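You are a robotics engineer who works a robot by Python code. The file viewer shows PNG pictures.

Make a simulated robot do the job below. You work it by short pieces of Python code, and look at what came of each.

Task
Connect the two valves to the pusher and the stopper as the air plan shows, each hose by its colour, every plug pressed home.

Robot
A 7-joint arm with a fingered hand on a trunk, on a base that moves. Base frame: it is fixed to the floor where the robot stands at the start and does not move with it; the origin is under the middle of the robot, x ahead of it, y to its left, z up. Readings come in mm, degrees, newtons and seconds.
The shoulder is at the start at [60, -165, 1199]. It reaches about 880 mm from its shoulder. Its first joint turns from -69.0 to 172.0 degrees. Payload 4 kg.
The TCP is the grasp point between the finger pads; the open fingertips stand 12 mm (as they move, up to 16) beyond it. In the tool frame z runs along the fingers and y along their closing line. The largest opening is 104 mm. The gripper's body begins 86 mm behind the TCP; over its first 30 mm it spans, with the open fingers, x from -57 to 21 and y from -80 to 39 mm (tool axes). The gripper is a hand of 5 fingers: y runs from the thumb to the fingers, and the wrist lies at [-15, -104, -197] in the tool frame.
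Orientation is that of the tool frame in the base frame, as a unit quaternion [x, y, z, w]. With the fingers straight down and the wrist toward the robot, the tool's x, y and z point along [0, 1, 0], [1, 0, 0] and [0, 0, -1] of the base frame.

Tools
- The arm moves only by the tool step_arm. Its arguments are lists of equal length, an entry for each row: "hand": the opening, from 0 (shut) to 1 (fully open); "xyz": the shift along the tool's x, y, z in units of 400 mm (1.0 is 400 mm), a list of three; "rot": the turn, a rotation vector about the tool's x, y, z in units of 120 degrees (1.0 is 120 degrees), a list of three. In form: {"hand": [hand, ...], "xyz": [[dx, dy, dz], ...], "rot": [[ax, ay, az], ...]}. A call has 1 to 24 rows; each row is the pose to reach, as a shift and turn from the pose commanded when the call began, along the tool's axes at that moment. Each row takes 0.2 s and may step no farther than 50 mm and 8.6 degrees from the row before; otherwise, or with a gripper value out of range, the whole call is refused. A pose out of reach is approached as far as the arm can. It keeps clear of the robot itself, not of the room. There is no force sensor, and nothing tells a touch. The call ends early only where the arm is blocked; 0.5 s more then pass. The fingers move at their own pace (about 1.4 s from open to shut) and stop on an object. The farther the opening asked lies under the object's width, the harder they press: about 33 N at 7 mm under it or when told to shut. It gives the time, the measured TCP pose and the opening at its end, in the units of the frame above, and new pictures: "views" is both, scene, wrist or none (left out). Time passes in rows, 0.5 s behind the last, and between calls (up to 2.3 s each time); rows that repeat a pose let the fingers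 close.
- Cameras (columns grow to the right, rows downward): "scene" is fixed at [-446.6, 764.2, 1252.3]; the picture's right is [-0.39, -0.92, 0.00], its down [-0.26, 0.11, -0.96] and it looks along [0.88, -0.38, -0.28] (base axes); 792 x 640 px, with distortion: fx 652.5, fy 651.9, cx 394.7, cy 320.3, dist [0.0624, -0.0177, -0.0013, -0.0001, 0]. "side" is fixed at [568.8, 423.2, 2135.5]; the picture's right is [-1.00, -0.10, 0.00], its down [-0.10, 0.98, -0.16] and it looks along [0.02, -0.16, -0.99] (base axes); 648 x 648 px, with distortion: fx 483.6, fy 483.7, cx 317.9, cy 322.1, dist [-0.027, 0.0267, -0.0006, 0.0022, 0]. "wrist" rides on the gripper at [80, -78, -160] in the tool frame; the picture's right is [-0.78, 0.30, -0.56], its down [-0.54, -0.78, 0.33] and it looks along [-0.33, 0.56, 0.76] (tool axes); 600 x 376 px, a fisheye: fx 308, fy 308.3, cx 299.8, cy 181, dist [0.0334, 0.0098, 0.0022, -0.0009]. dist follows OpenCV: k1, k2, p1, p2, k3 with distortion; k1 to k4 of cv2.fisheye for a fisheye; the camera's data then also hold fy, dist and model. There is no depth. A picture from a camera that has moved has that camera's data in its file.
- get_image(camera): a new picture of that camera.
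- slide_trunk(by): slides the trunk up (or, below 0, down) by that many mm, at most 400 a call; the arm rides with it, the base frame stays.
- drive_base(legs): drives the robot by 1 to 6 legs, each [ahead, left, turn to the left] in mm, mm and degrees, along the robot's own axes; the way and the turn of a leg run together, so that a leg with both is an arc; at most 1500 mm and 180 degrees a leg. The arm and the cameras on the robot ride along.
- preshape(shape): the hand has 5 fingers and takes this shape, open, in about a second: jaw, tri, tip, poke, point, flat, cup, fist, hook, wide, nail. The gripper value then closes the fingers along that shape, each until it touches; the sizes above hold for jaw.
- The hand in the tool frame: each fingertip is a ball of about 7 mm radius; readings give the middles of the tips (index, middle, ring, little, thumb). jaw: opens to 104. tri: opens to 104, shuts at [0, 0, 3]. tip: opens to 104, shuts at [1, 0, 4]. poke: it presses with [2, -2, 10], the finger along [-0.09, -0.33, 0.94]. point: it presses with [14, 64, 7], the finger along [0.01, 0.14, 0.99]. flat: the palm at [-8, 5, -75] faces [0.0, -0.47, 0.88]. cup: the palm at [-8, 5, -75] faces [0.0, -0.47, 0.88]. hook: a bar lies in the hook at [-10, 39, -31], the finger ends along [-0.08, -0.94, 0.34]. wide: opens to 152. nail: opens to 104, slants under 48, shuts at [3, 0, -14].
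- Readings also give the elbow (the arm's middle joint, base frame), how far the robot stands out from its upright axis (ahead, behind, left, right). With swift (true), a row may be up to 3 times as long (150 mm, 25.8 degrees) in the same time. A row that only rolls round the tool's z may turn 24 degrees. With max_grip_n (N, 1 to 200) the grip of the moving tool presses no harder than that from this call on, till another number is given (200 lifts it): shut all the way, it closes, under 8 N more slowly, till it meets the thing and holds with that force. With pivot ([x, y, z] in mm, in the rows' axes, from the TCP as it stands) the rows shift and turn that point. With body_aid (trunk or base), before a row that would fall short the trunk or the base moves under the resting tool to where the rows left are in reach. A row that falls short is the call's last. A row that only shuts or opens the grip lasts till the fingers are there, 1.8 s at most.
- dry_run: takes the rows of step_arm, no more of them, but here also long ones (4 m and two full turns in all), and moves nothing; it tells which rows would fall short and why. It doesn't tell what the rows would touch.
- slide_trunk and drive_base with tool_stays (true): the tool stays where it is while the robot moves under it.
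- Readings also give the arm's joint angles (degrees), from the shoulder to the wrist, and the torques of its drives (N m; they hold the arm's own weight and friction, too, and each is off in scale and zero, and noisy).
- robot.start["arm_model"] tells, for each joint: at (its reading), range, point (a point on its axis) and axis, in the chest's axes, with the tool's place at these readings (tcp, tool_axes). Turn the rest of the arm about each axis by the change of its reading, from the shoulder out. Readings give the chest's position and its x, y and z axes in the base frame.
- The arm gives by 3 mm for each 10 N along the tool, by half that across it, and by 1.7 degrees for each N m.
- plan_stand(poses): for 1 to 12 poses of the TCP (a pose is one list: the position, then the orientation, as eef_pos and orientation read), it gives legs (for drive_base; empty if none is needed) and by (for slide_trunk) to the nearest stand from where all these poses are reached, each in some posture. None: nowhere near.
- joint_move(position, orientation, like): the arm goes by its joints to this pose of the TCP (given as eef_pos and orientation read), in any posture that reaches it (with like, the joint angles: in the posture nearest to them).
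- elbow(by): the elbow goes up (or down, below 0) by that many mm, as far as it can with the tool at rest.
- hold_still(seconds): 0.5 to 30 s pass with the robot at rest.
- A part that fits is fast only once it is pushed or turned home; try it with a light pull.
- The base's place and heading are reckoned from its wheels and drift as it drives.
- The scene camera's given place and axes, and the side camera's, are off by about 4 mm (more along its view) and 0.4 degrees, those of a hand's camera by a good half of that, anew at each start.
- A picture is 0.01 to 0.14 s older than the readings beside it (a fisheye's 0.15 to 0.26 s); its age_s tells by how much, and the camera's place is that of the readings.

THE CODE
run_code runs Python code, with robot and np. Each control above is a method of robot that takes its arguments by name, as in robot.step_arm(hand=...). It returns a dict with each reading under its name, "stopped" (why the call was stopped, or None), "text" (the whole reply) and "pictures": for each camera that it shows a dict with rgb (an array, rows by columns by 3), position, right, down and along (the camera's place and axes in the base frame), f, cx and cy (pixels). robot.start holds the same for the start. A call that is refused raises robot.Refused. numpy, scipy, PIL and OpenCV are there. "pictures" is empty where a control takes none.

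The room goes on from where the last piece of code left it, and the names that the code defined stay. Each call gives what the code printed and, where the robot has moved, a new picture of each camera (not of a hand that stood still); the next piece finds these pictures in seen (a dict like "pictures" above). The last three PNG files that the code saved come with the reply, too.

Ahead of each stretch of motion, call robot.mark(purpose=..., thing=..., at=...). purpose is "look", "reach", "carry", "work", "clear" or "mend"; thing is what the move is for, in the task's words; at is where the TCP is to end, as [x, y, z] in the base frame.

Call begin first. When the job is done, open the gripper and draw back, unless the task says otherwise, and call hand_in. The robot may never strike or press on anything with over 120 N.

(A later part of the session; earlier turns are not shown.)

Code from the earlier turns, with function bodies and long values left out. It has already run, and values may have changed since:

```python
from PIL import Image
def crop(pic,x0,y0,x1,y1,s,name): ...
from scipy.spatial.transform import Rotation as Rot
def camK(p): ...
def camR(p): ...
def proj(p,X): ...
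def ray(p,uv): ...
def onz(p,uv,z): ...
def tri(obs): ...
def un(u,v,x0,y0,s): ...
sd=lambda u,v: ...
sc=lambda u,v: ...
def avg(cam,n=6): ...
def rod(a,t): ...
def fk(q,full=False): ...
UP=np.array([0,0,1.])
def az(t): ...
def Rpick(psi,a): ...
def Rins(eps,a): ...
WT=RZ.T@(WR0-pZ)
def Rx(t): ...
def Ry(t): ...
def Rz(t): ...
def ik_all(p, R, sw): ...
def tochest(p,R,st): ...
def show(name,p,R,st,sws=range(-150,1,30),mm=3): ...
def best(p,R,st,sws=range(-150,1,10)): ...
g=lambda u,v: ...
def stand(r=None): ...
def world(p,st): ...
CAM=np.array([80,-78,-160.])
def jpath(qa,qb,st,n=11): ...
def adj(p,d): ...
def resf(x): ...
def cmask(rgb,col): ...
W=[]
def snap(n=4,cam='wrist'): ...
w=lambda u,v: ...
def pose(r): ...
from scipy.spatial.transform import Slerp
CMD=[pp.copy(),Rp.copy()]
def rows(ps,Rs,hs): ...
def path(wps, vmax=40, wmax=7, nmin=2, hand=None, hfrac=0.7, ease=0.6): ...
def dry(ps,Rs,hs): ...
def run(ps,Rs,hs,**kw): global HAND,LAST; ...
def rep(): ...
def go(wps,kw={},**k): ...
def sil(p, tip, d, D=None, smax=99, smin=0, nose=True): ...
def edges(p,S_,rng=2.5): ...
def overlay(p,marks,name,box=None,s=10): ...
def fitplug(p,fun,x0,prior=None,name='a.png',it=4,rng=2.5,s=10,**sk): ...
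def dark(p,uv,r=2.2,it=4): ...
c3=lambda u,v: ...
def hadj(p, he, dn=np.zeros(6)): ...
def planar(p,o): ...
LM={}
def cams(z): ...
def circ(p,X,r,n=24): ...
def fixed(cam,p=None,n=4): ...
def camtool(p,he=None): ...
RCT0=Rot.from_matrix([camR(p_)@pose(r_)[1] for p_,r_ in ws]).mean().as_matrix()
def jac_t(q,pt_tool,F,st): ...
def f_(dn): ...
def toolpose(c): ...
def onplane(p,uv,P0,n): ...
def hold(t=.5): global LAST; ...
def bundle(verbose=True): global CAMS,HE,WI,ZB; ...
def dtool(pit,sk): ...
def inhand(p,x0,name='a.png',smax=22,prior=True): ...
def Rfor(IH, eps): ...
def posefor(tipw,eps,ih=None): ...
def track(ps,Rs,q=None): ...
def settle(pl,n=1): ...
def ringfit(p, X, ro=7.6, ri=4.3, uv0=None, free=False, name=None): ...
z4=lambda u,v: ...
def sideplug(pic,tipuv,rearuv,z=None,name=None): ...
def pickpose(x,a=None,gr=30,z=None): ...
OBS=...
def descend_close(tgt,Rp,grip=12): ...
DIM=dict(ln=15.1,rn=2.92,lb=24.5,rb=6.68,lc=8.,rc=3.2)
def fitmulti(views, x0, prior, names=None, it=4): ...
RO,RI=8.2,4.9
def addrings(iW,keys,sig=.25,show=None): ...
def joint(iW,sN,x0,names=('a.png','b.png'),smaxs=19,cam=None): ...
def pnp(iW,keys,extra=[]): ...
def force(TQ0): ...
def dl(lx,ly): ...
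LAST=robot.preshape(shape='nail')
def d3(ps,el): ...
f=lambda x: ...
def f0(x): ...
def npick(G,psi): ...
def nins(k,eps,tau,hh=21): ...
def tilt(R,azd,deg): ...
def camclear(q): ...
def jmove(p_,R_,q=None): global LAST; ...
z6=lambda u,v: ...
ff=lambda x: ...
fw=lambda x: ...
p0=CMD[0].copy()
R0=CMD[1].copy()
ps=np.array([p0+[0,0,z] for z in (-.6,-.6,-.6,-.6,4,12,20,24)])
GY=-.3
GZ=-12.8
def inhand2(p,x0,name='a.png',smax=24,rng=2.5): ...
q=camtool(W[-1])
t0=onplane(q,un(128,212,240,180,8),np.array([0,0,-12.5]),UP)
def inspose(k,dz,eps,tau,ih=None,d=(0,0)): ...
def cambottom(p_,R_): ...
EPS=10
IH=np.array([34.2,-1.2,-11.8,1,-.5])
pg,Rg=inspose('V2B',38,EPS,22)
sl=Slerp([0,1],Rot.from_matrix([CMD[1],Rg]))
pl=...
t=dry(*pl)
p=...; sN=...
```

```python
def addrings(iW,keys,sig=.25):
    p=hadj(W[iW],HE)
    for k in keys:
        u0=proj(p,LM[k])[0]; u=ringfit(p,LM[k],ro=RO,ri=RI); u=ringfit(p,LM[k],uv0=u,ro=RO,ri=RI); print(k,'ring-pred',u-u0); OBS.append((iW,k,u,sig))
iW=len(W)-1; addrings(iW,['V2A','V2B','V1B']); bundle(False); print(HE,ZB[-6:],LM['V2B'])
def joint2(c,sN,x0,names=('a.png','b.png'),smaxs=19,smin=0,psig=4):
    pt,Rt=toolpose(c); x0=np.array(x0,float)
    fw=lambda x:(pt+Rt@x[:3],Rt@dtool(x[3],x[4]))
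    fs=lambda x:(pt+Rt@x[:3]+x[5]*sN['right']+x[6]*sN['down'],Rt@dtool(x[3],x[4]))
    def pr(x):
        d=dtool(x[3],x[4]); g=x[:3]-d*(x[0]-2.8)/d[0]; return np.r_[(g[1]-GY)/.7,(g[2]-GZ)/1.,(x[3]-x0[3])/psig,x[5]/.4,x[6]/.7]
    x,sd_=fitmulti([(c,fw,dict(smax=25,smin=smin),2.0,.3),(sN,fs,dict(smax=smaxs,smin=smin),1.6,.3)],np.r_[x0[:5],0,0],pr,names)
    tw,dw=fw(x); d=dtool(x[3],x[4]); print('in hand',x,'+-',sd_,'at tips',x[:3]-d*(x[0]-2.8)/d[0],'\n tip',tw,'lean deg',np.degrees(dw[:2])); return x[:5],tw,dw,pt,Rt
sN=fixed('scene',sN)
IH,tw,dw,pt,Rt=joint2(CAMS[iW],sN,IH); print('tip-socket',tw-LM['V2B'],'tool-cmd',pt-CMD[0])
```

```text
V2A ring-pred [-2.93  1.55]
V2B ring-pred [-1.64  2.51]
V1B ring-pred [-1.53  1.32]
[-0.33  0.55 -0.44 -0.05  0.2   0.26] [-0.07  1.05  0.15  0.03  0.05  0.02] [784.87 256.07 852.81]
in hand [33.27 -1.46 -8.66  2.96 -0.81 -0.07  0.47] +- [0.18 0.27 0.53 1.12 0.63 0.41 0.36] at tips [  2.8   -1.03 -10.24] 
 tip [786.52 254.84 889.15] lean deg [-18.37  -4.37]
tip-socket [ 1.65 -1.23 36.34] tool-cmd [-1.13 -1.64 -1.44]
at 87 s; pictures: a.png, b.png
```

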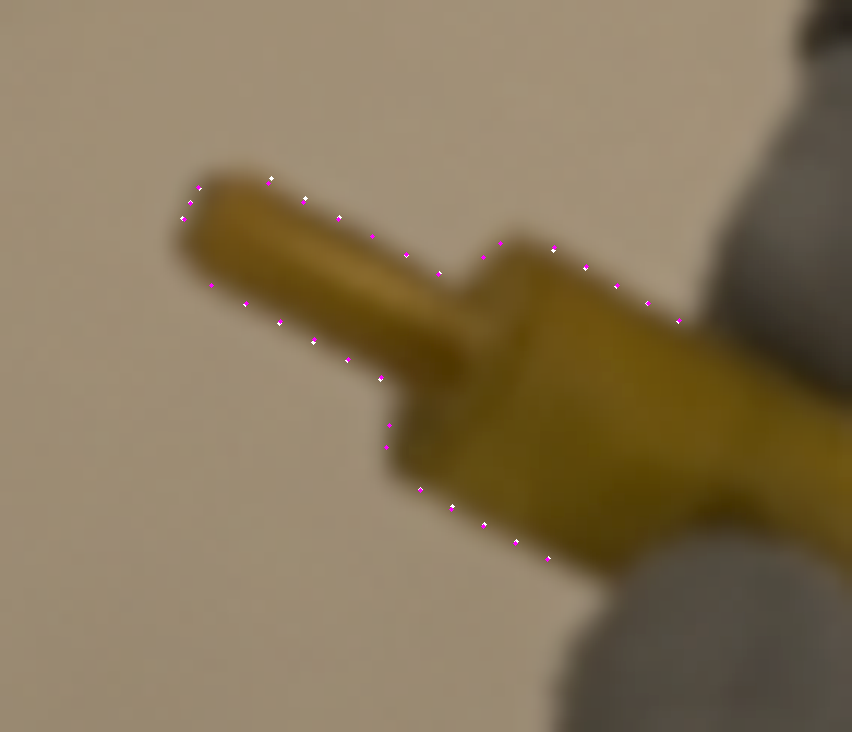

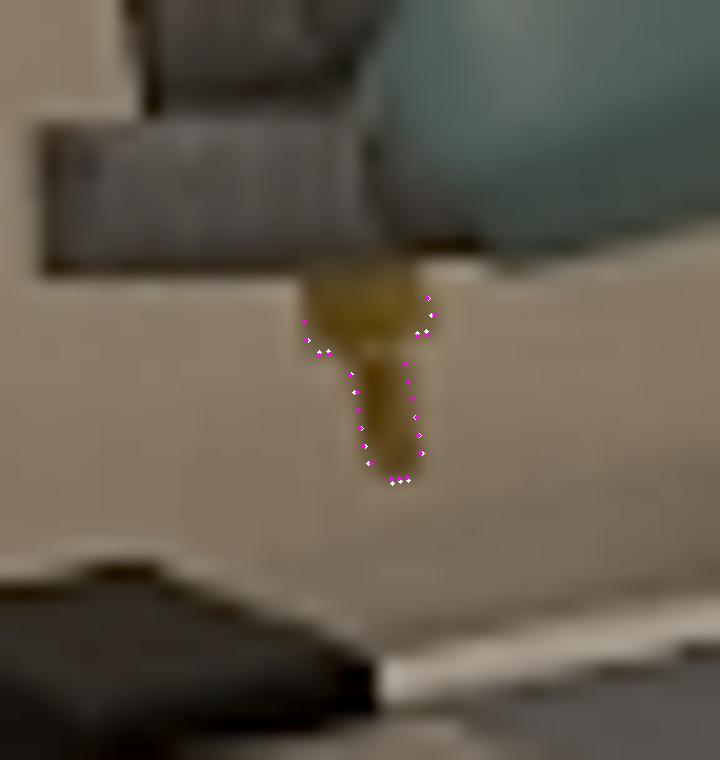

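```python
CH=CAMS[iW]; off=(pt-CMD[0])*.5
pg,Rg=inspose('V2B',2.5,EPS,10); pg=pg-off; print(cambottom(pg,Rg),pg+Rg@CAM)
pl=settle(path([(pg,Rg)],vmax=8,wmax=3,ease=1),2); t=dry(*pl); print(len(pl[0]),t[:30])
run(*pl); TQ0=np.array(LAST['joint torques'])
p=snap(); sN=fixed('scene',n=8); c=hadj(p,HE)
IH2,tw,dw,pt,Rt=joint2(c,sN,IH); print('tip-socket',tw-LM['V2B'],'tool-cmd',pt-CMD[0])
crop(p,150,0,350,290,4,'c.png')
```

```text
814.2315065302417 [643.96 154.22 836.28]
7 every row is in reach
fingerti
eef [799.  260.7 886.7] err [-0.27 -0.11 -0.58] [-0.18  0.17  0.2 ] w 8.8 tips [3.0, 11.3, -14.2] [3.1, -12.5, -16.3] 
 q [11.9, 34.0, -41.3, 89.6, 11.8, 4.4, -62.1] tq [10.21, 3.93, 5.29, 6.65, 0.11, 0.94, 0.05] chest z 1301.8
in hand [33.9  -1.53 -8.55  7.27  1.06 -0.01  3.15] +- [0.23 0.33 0.65 2.16 1.14 0.38 0.45] at tips [  2.8   -2.11 -12.52] 
 tip [786.15 256.37 854.2 ] lean deg [-3.09  0.42]
tip-socket [1.28 0.29 1.4 ] tool-cmd [ 0.81 -0.33 -1.24]
at 88 s; pictures: scene, wrist, side, a.png, b.png, c.png
```

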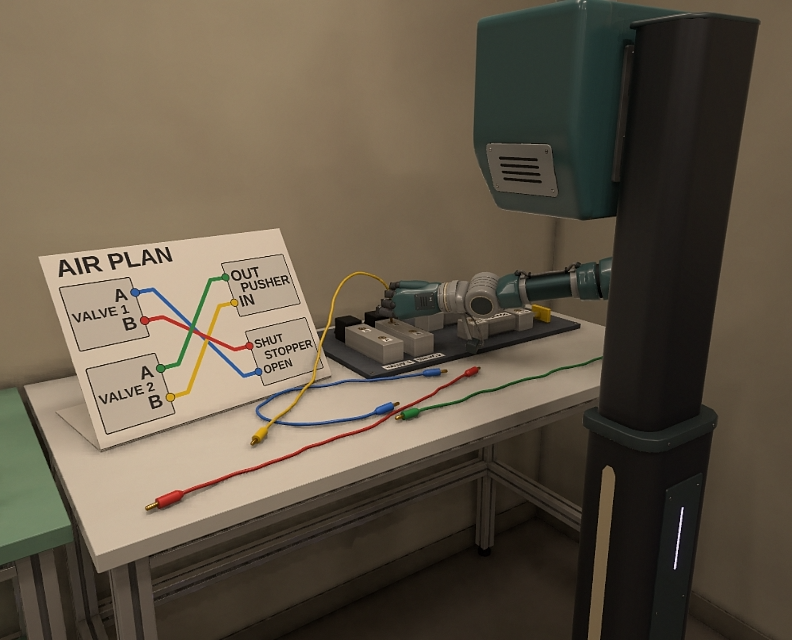

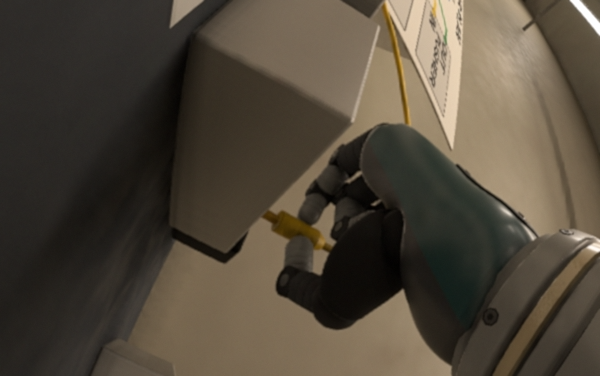

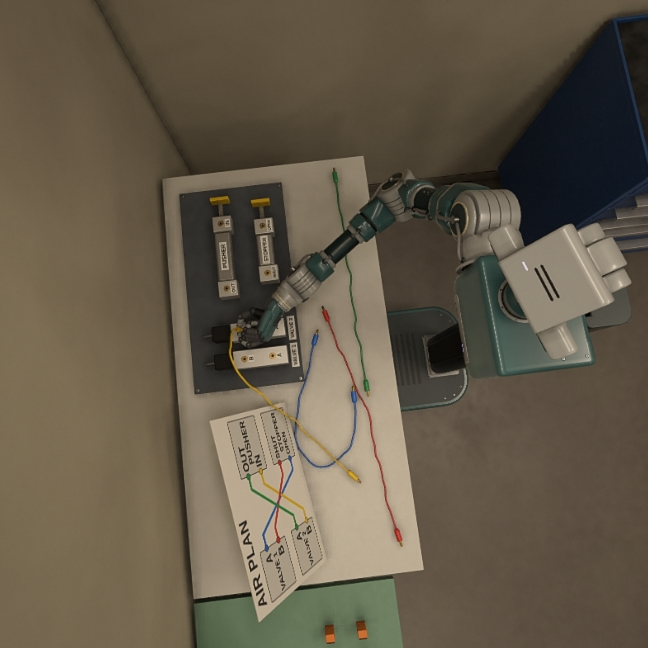

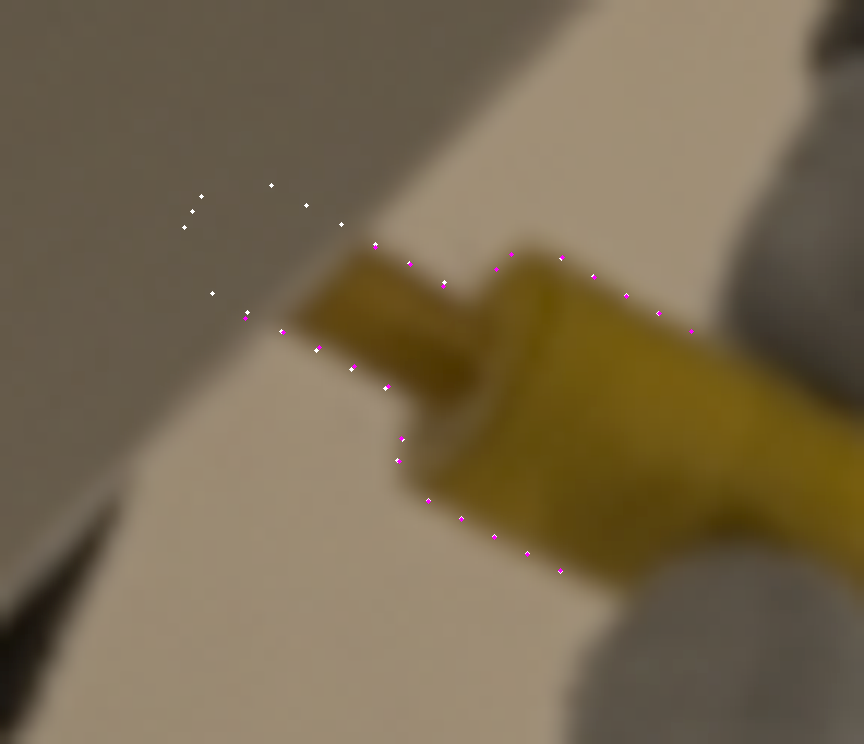

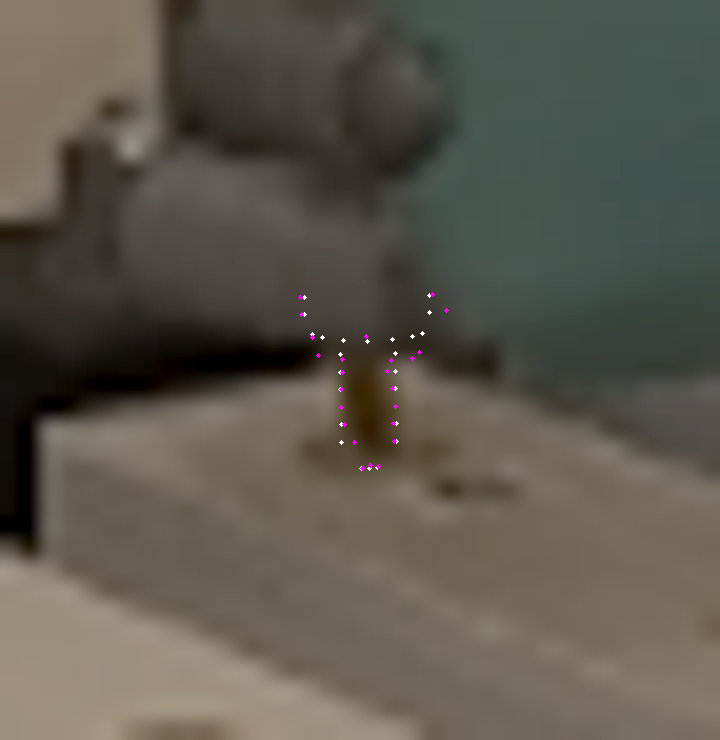

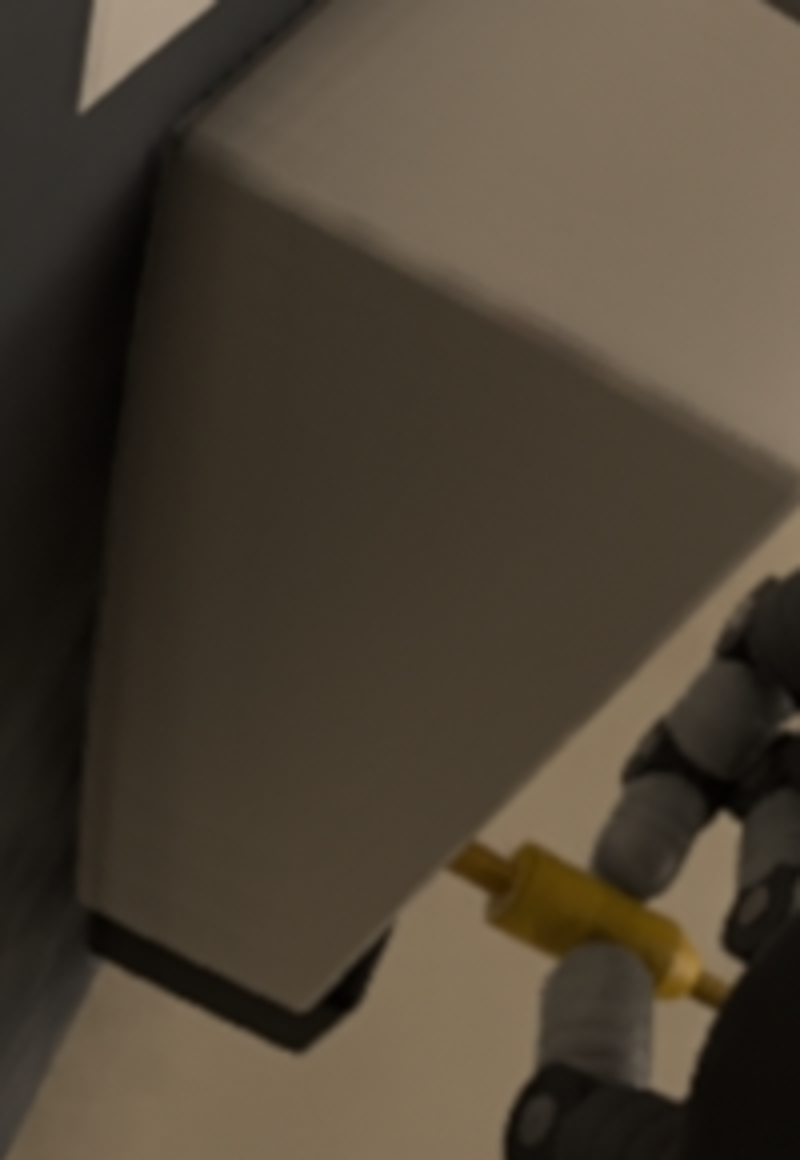

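```python
sc=fixed('scene',n=6); sd=fixed('side',n=4)
u=proj(sc,LM['V2B']); print(u, proj(sd,LM['V2B']))
u=np.ravel(u)
crop(sc,int(u[0])-50,int(u[1])-55,int(u[0])+50,int(u[1])+25,10,'a.png')
crop(sd,0,0,648,648,1.6,'b.png')
w=snap(); crop(w,0,0,600,376,2,'c.png')
```

```text
[[391.33 322.02]] [[241.36 330.83]]
at 88 s; pictures: a.png, b.png, c.png
```

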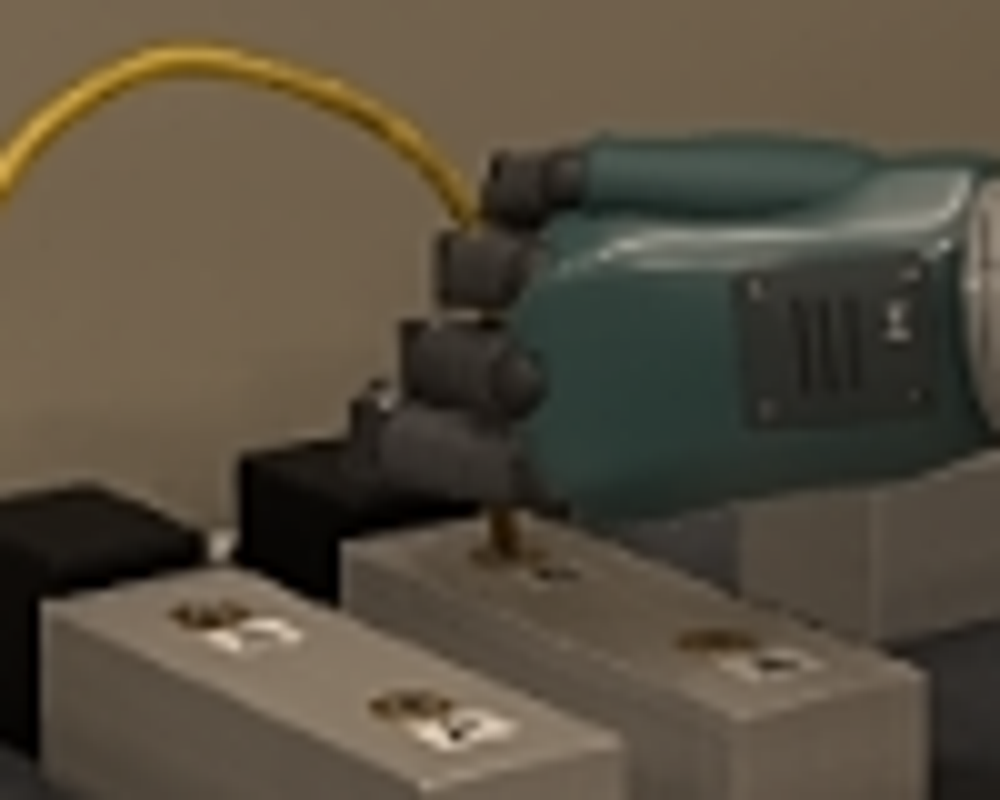

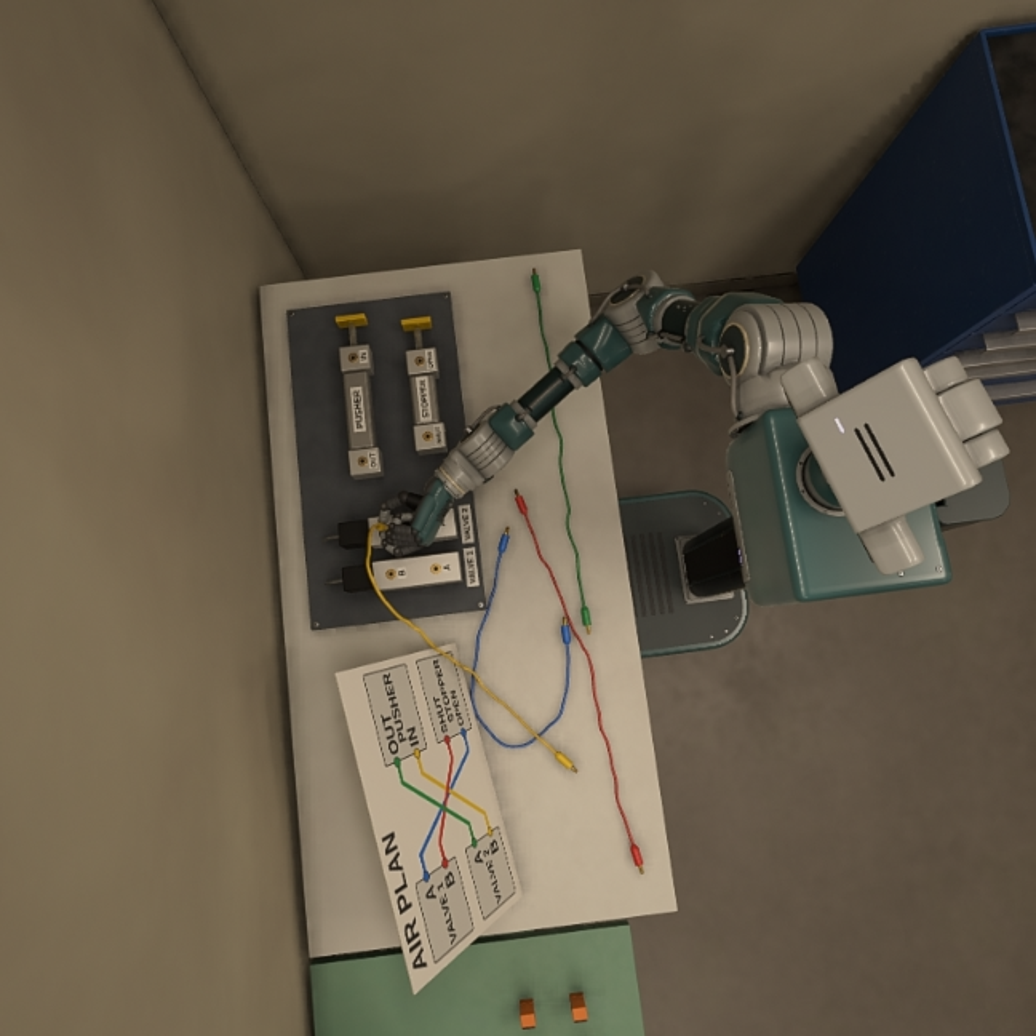

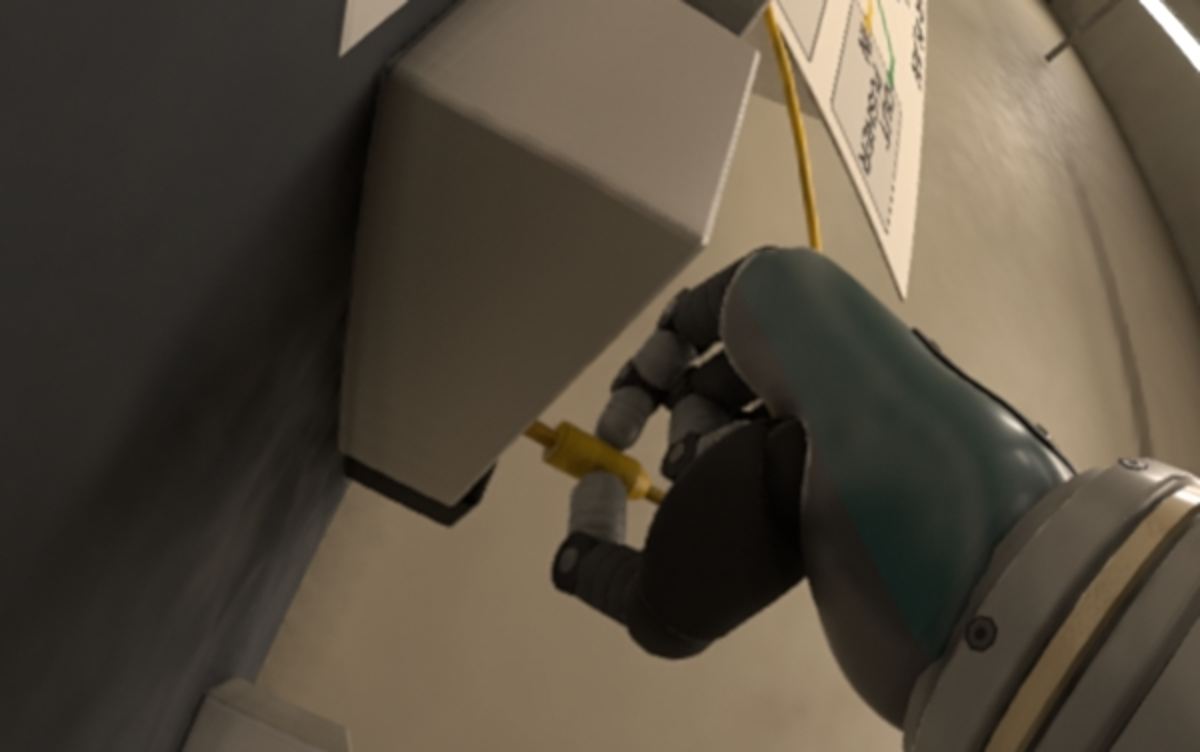

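```python
robot.mark(purpose='work',thing='yellow plug into valve 2 B',at=[796,260,869])
e=az(EPS); p0=CMD[0].copy(); R0=CMD[1].copy()
p1=p0+[-1,-.3,-4.5]; p2=p1-2.2*e+[0,0,-2.5]
pl=settle(path([(p1,R0),(p2,R0)],vmax=2.0,ease=.2),2)
run(*pl,max_grip_n=15)
print(force(TQ0),LAST['fingertips'][0],LAST['fingertips'][4],cambottom(*CMD))
sc=fixed('scene',n=6); crop(sc,391-30,322-30,391+30,322+15,14,'a.png')
w=snap(); crop(w,220,160,380,300,6,'c.png')
```

```text
eef [796.1 260.4 881.4] err [-0.    0.27  1.12] [-0.02  0.02  0.02] w 7.2 tips [2.8, 9.5, -13.1] [1.7, -13.1, -15.6] 
 q [11.2, 33.7, -41.1, 89.1, 11.4, 5.2, -62.3] tq [8.36, 4.88, 4.35, 4.92, 0.2, 0.5, 0.1] chest z 1300.7
[1.77 1.87 1.98] [2.8, 9.5, -13.1] [1.7, -13.1, -15.6] 807.2315065302416
at 90 s; pictures: scene, wrist, side, a.png, c.png
```

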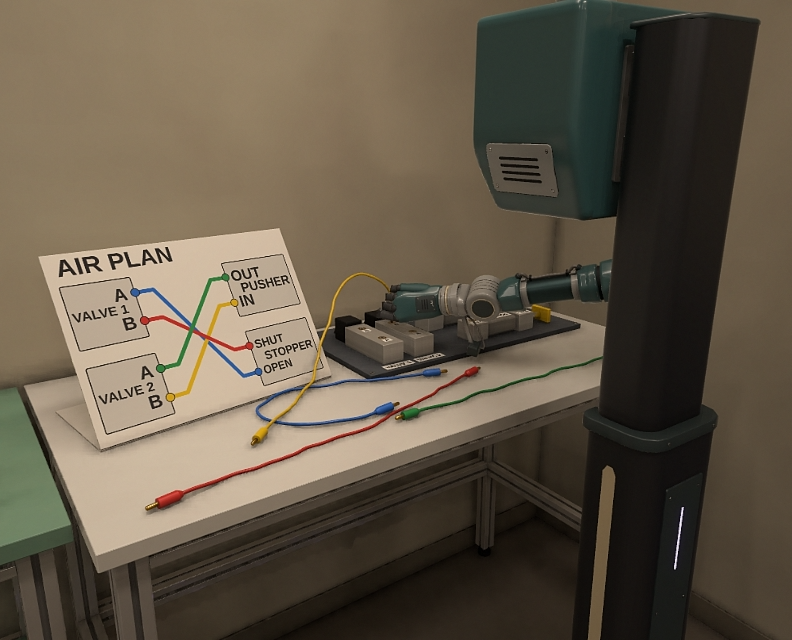

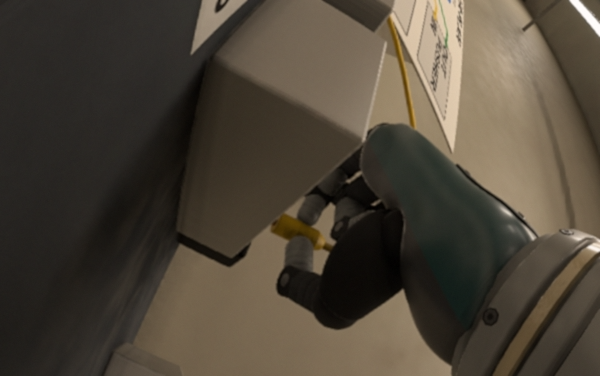

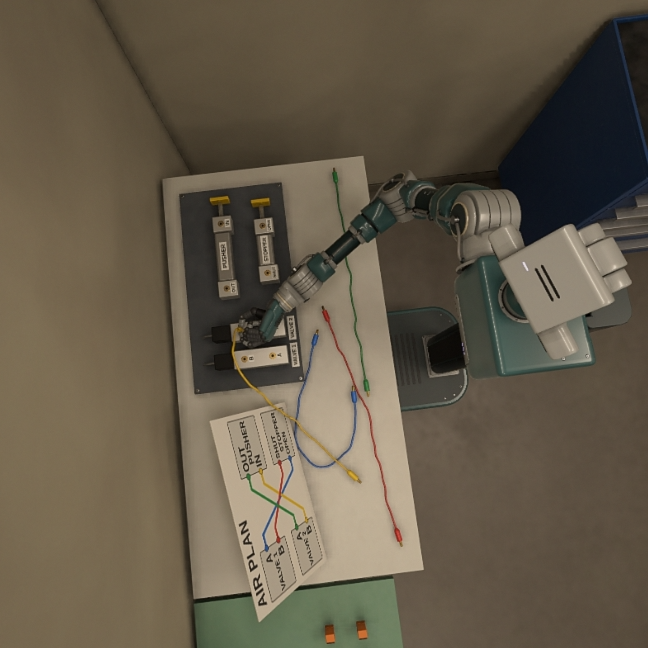

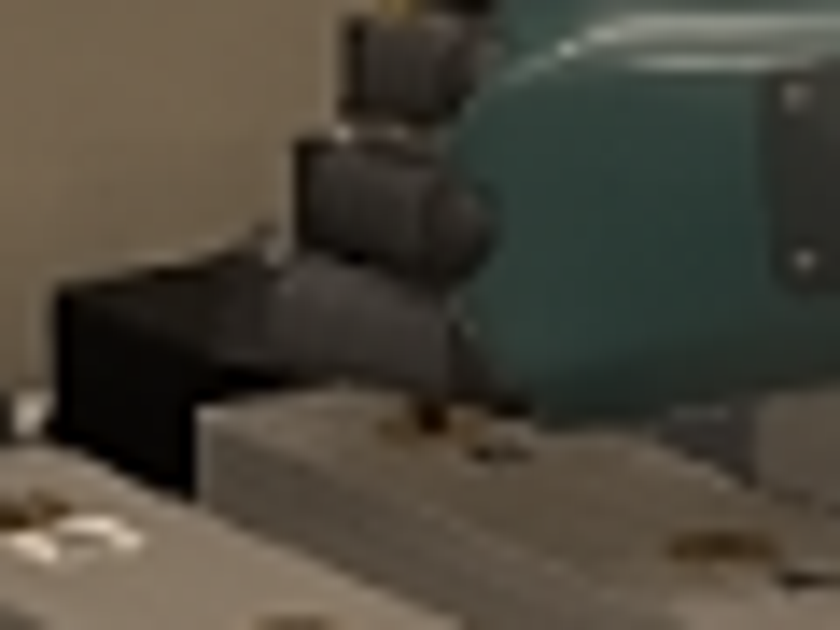

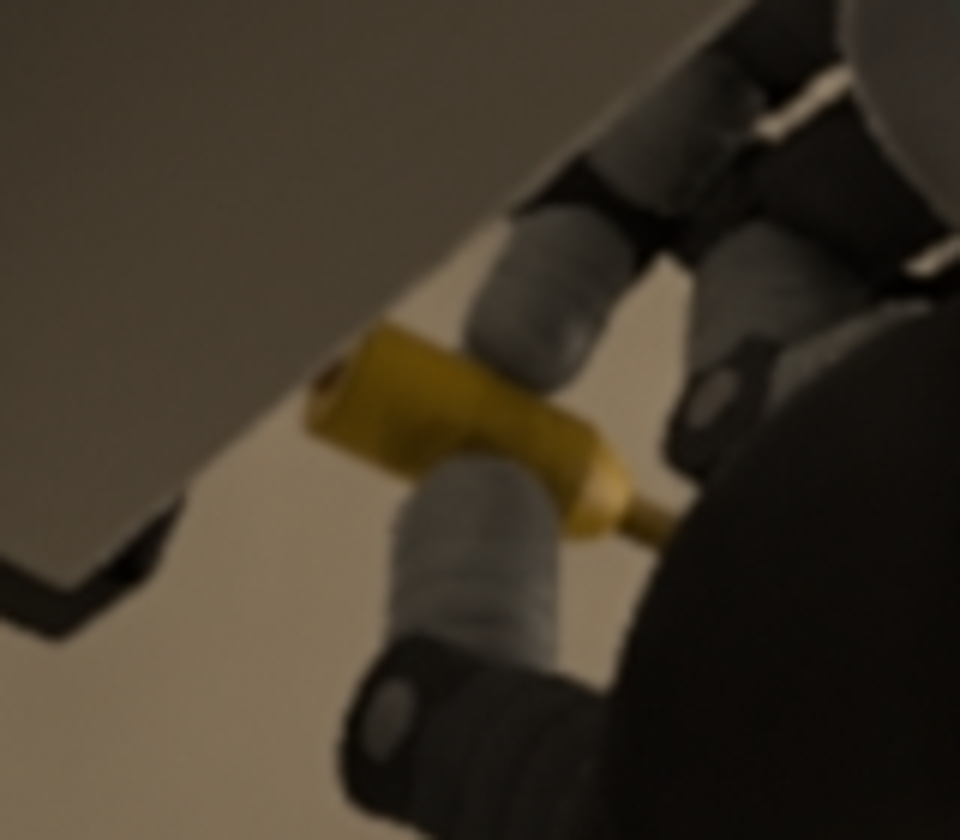

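```python
GP=np.array([2.3,-1.8,-13.0])
def piv(d,tau,eps=None):
    eps=EPS if eps is None else eps
    g=CMD[0]+CMD[1]@GP+np.array(d,float); R=Rins(eps,tau); return g-R@GP,R
def look(k,s=14):
    global sc,w
    sc=fixed('scene',n=6); u=np.ravel(proj(sc,LM[k])).astype(int); crop(sc,u[0]-30,u[1]-30,u[0]+30,u[1]+15,s,'a.png')
    w=snap(); crop(w,220,160,380,300,6,'c.png')
pl=settle(path([piv([0,0,-5],11.3)],vmax=2.0,ease=.2),2)
run(*pl,max_grip_n=16)
print(force(TQ0),cambottom(*CMD)); look('V2B')
```

```text
eef [795.2 259.9 877. ] err [-0.9  -0.23  2.02] [ 0.15  0.21 -0.06] w 7.1 tips [2.8, 9.5, -13.1] [3.1, -13.2, -15.3] 
 q [11.7, 33.9, -41.8, 88.7, 11.9, 4.7, -61.6] tq [7.9, 5.54, 4.24, 4.87, 0.17, 0.37, 0.14] chest z 1300.6
[3.02 3.2  1.85] 806.3201857181859
at 91 s; pictures: scene, wrist, side, a.png, c.png
```

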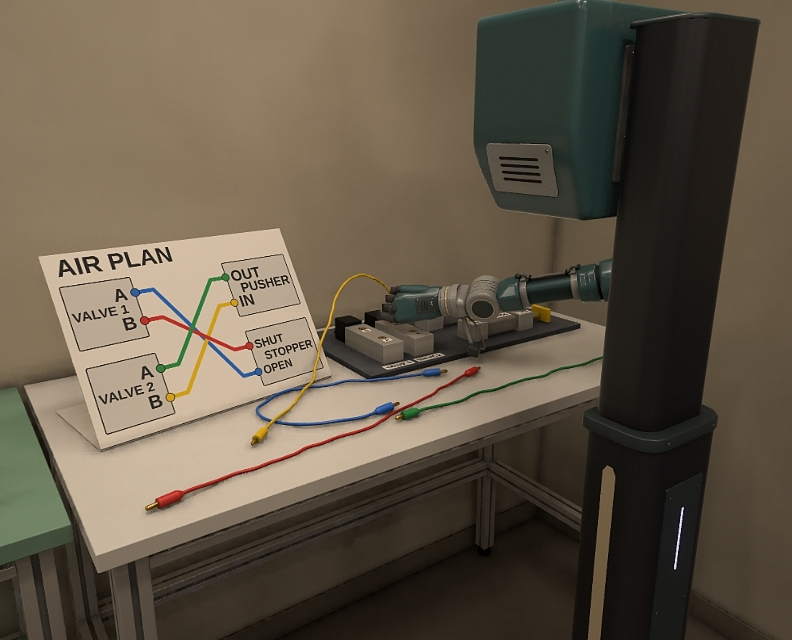

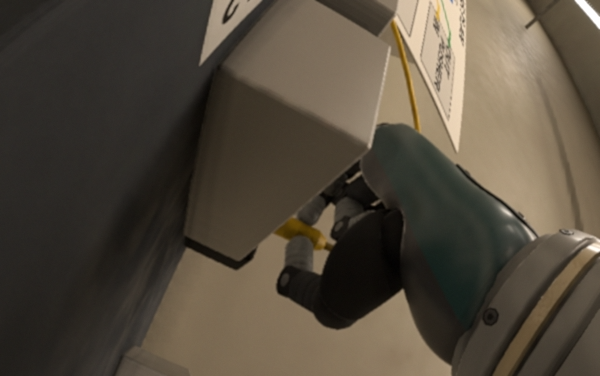

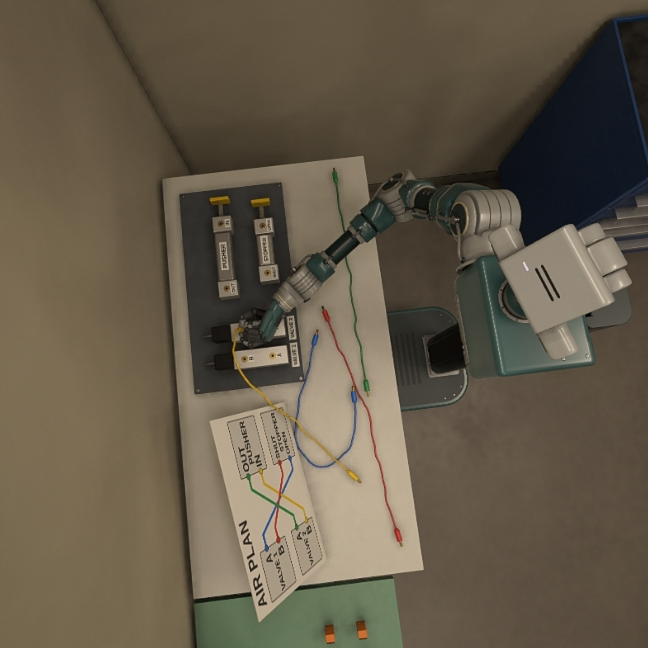

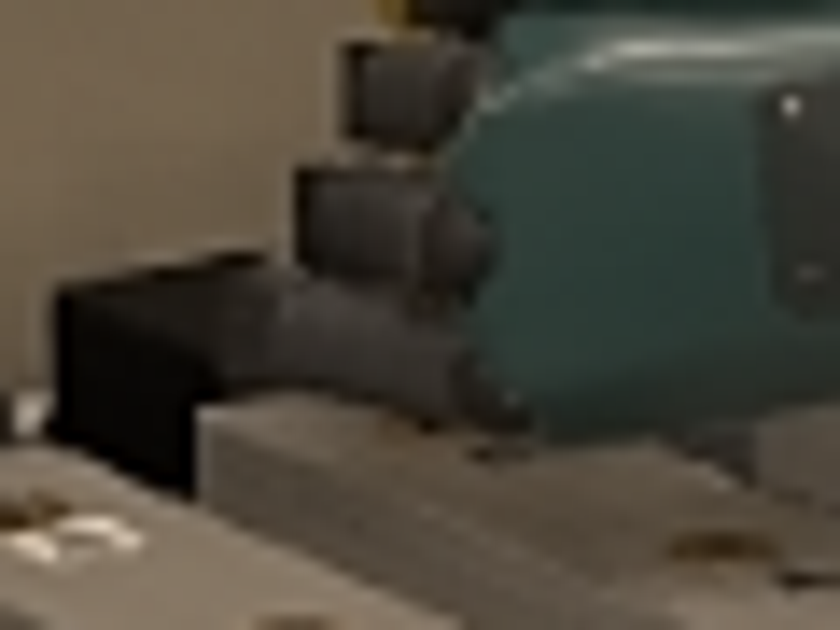

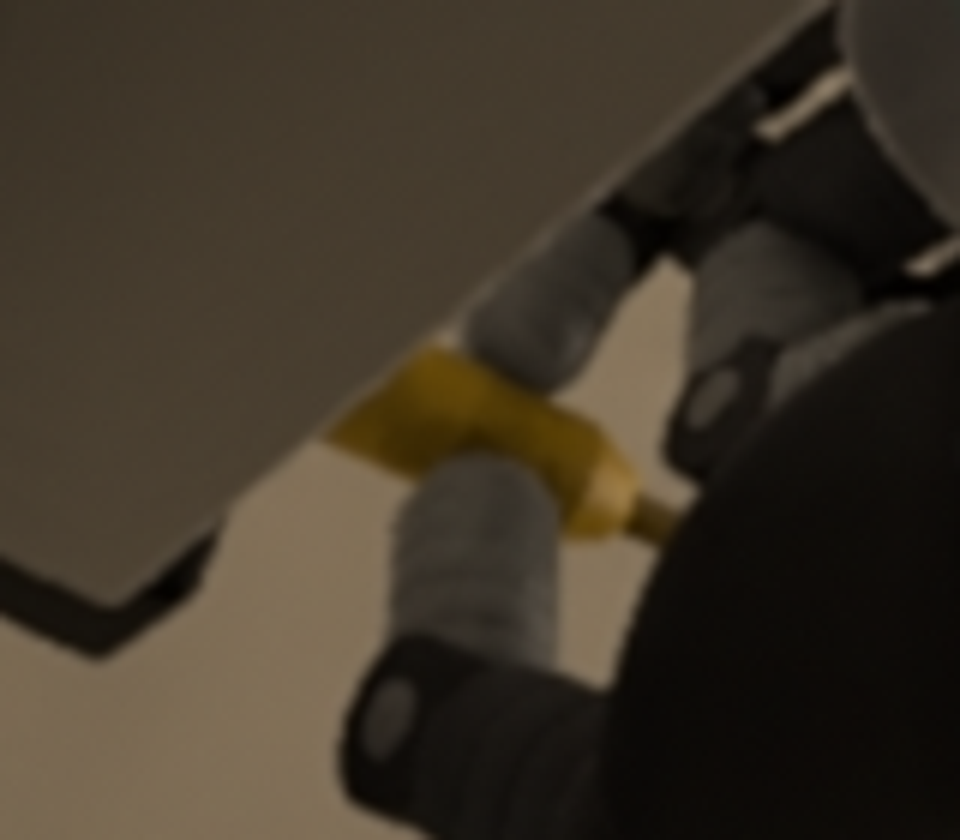

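```python
pl=settle(path([piv([0,0,-8.5],14.3)],vmax=2.0,ease=.2),2)
run(*pl,max_grip_n=16)
print(force(TQ0),cambottom(*CMD)); look('V2B')
pt=np.array(LAST['eef_pos']); print('pinch height over socket',(pt+CMD[1]@GP)[2]-LM['V2B'][2])
```

```text
eef [796.6 260.5 872. ] err [0.53 0.37 6.21] [ 0.16 -0.42  0.13] w 7.2 tips [2.8, 9.5, -13.1] [0.3, -13.0, -15.8] 
 q [13.4, 34.7, -43.8, 88.5, 13.1, 3.0, -59.7] tq [5.47, 5.65, 1.95, 1.82, 0.36, -0.9, 0.29] chest z 1300.6
[0.13 1.1  9.34] 807.3875422893369
pinch height over socket 20.172772835404544
at 92 s; pictures: scene, wrist, side, a.png, c.png
```

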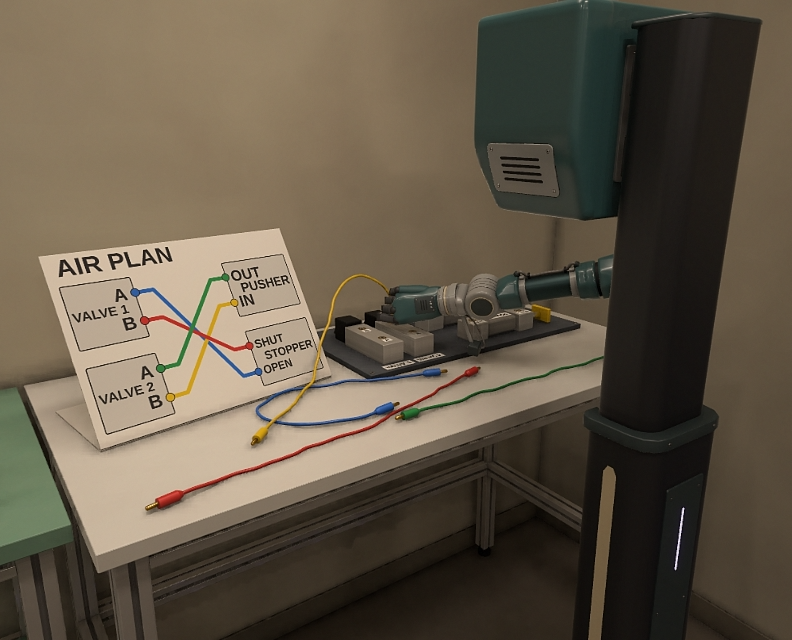

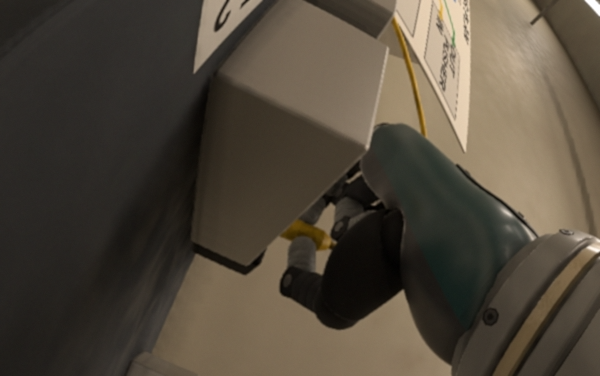

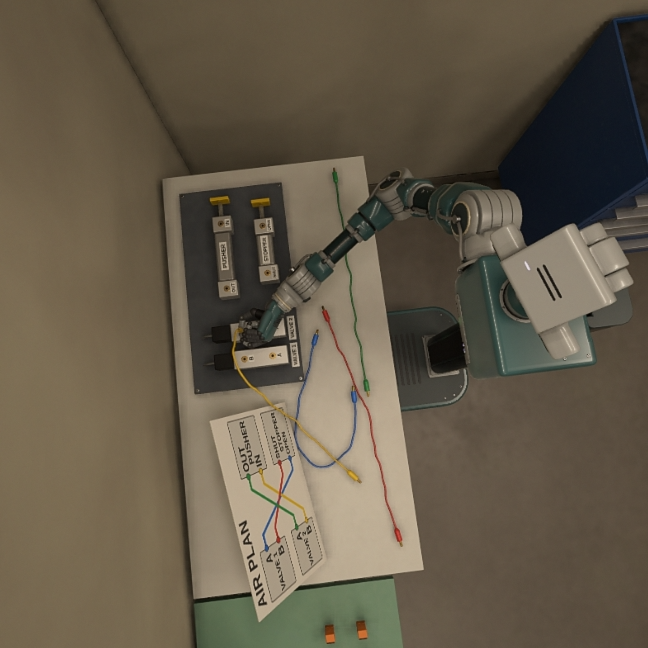

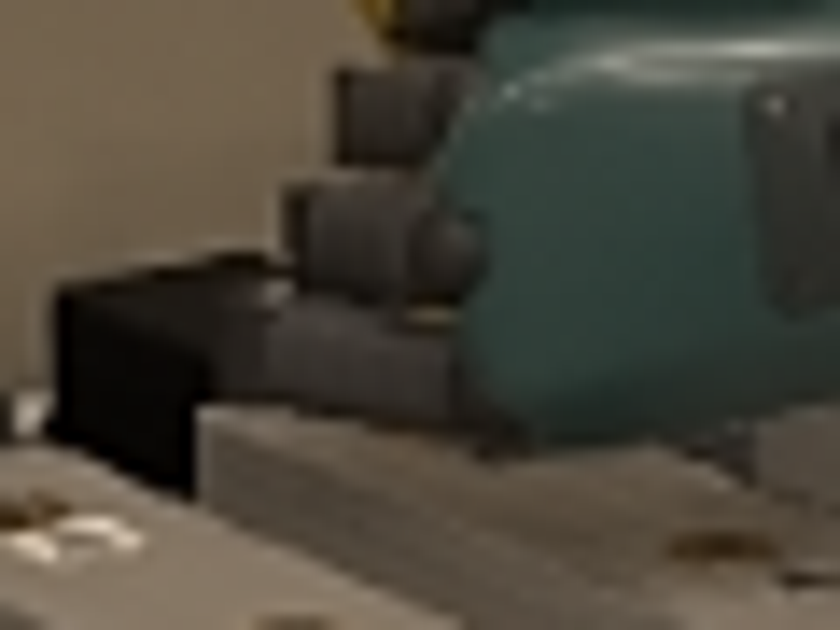

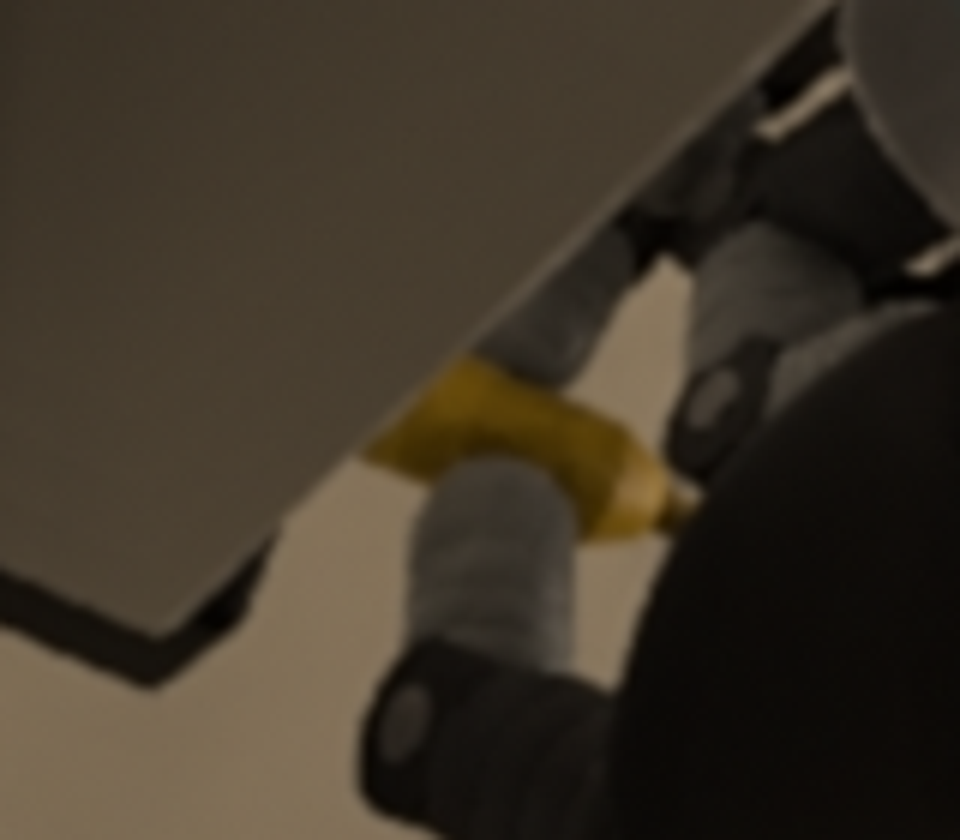

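```python
ims=[]
for i in [-4,-3,-2,-1]:
    im=np.array(Image.fromarray(W[i]['rgb']).crop((262,200,342,260)).resize((800,600),Image.BICUBIC)); ims.append((255*(im/255.)**.6).astype(np.uint8))
Image.fromarray(np.vstack([np.hstack(ims[:2]),np.hstack(ims[2:])])).save('a.png')
```

```text
at 92 s; pictures: a.png
```

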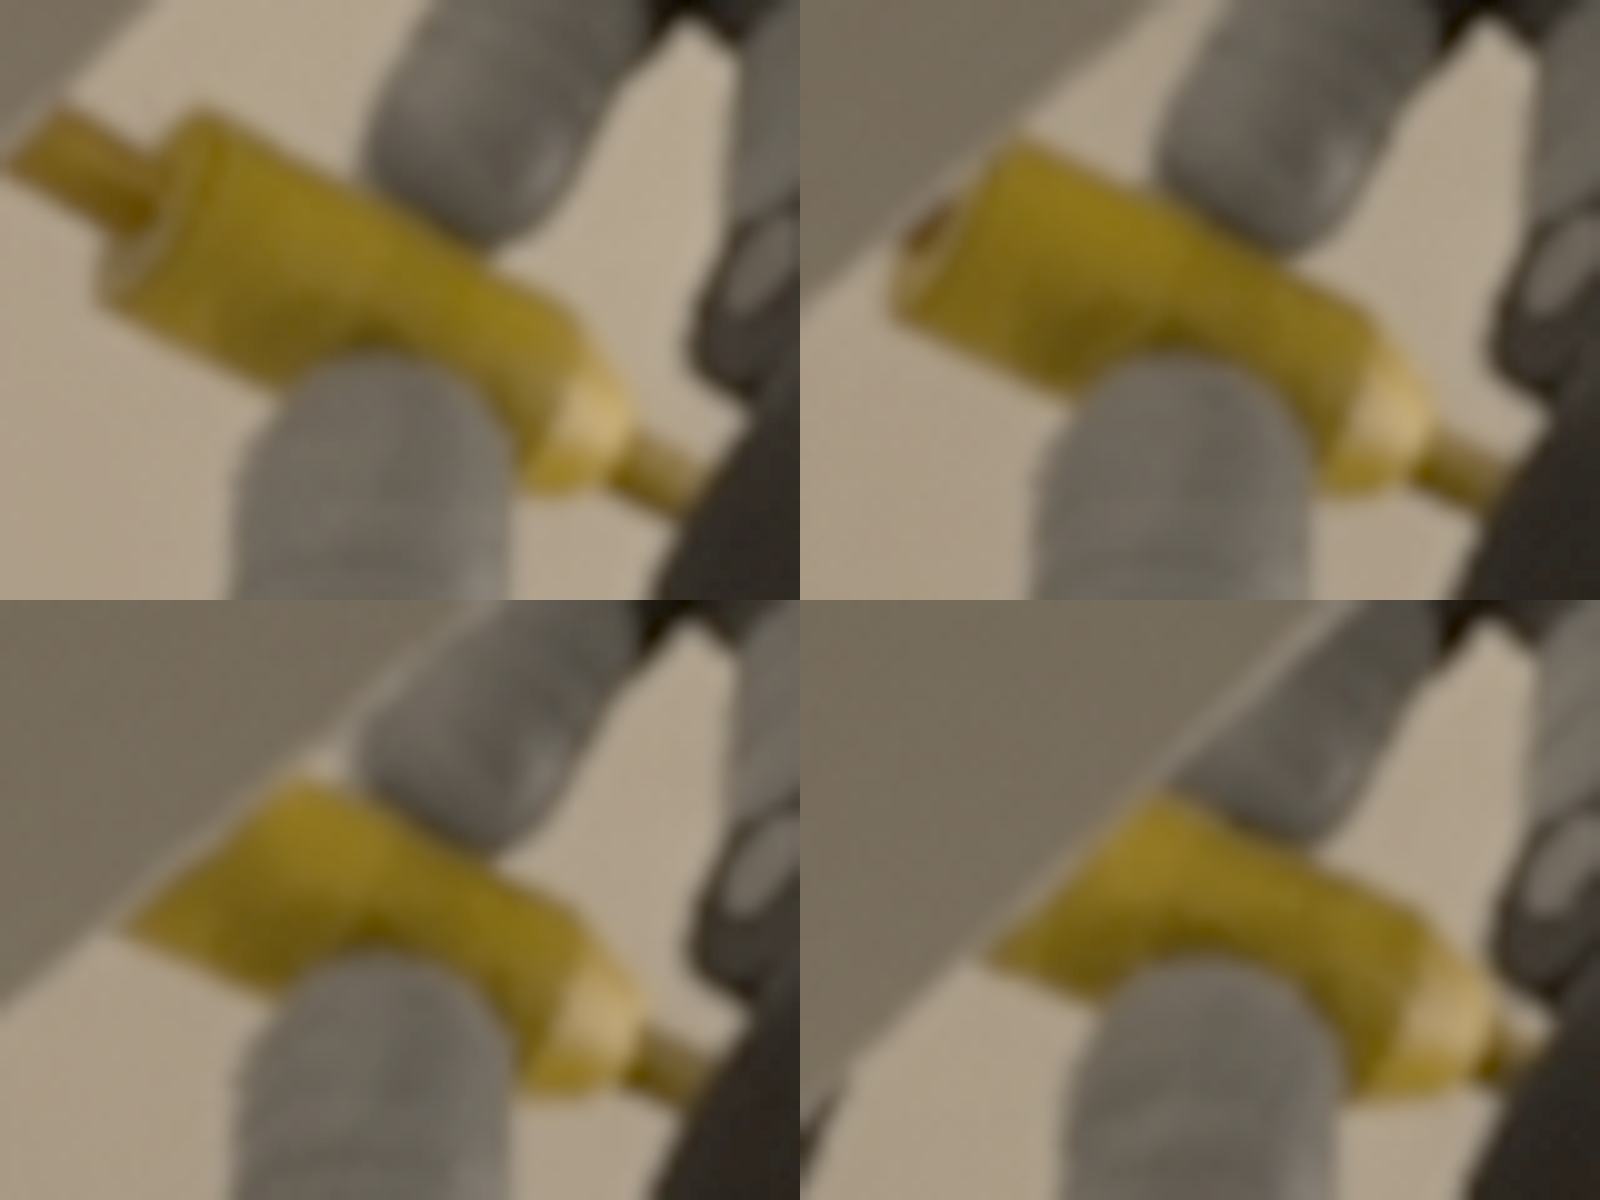

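```python
def heighton(p,uv,k):
    r_=ray(p,uv); C=p['position']; t=((LM[k]-C)[:2]@r_[:2])/(r_[:2]@r_[:2]); X=C+t*r_; return X-LM[k]
for i,uv in zip([-4,-3,-2,-1],[(62.5,45.5),(62.8,45.5),(63.5,44.5),(69,44.5)]):
    p=hadj(W[i],HE); print(heighton(p,np.array(uv)+[262-.5,200-.5],'V2B'),W[i]['rd']['eef_pos'])
print(DIM)
```

```text
[ 1.18 -1.63 48.79] [799.0, 260.7, 886.7]
[-0.27  0.38 44.56] [796.1, 260.4, 881.4]
[-0.17  0.23 39.83] [795.2, 259.9, 877.0]
[-1.44  1.98 38.34] [796.6, 260.5, 872.0]
{'ln': 15.1, 'rn': 2.92, 'lb': 25.5, 'rb': 6.68, 'lc': 8.0, 'rc': 3.2}
at 92 s; pictures: none, as the robot has not moved
```

```python
yv=CMD[1][:,1].copy()
pl=settle(path([piv(-2.0*yv+[0,0,-.8],14.6)],vmax=.8,ease=.2),2)
run(*pl,max_grip_n=18)
print(force(TQ0),cambottom(*CMD)); look('V2B')
def zoomw(i=-1,name='c.png'):
    im=np.array(Image.fromarray(W[i]['rgb']).crop((262,200,342,260)).resize((800,600),Image.BICUBIC)); Image.fromarray((255*(im/255.)**.6).astype(np.uint8)).save(name)
zoomw()
```

```text
eef [795.5 259.1 870.6] err [-0.91  0.95  5.68] [ 0.51 -0.11  0.25] w 7.1 tips [4.0, 10.0, -13.6] [0.7, -12.4, -15.3] 
 q [13.7, 35.2, -44.3, 88.5, 13.5, 3.1, -59.1] tq [4.44, 6.71, 2.51, 1.0, 0.3, -1.1, 0.27] chest z 1300.6
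[1.53 4.13 8.98] 807.5536676092153
at 93 s; pictures: scene, wrist, side, a.png, c.png
```

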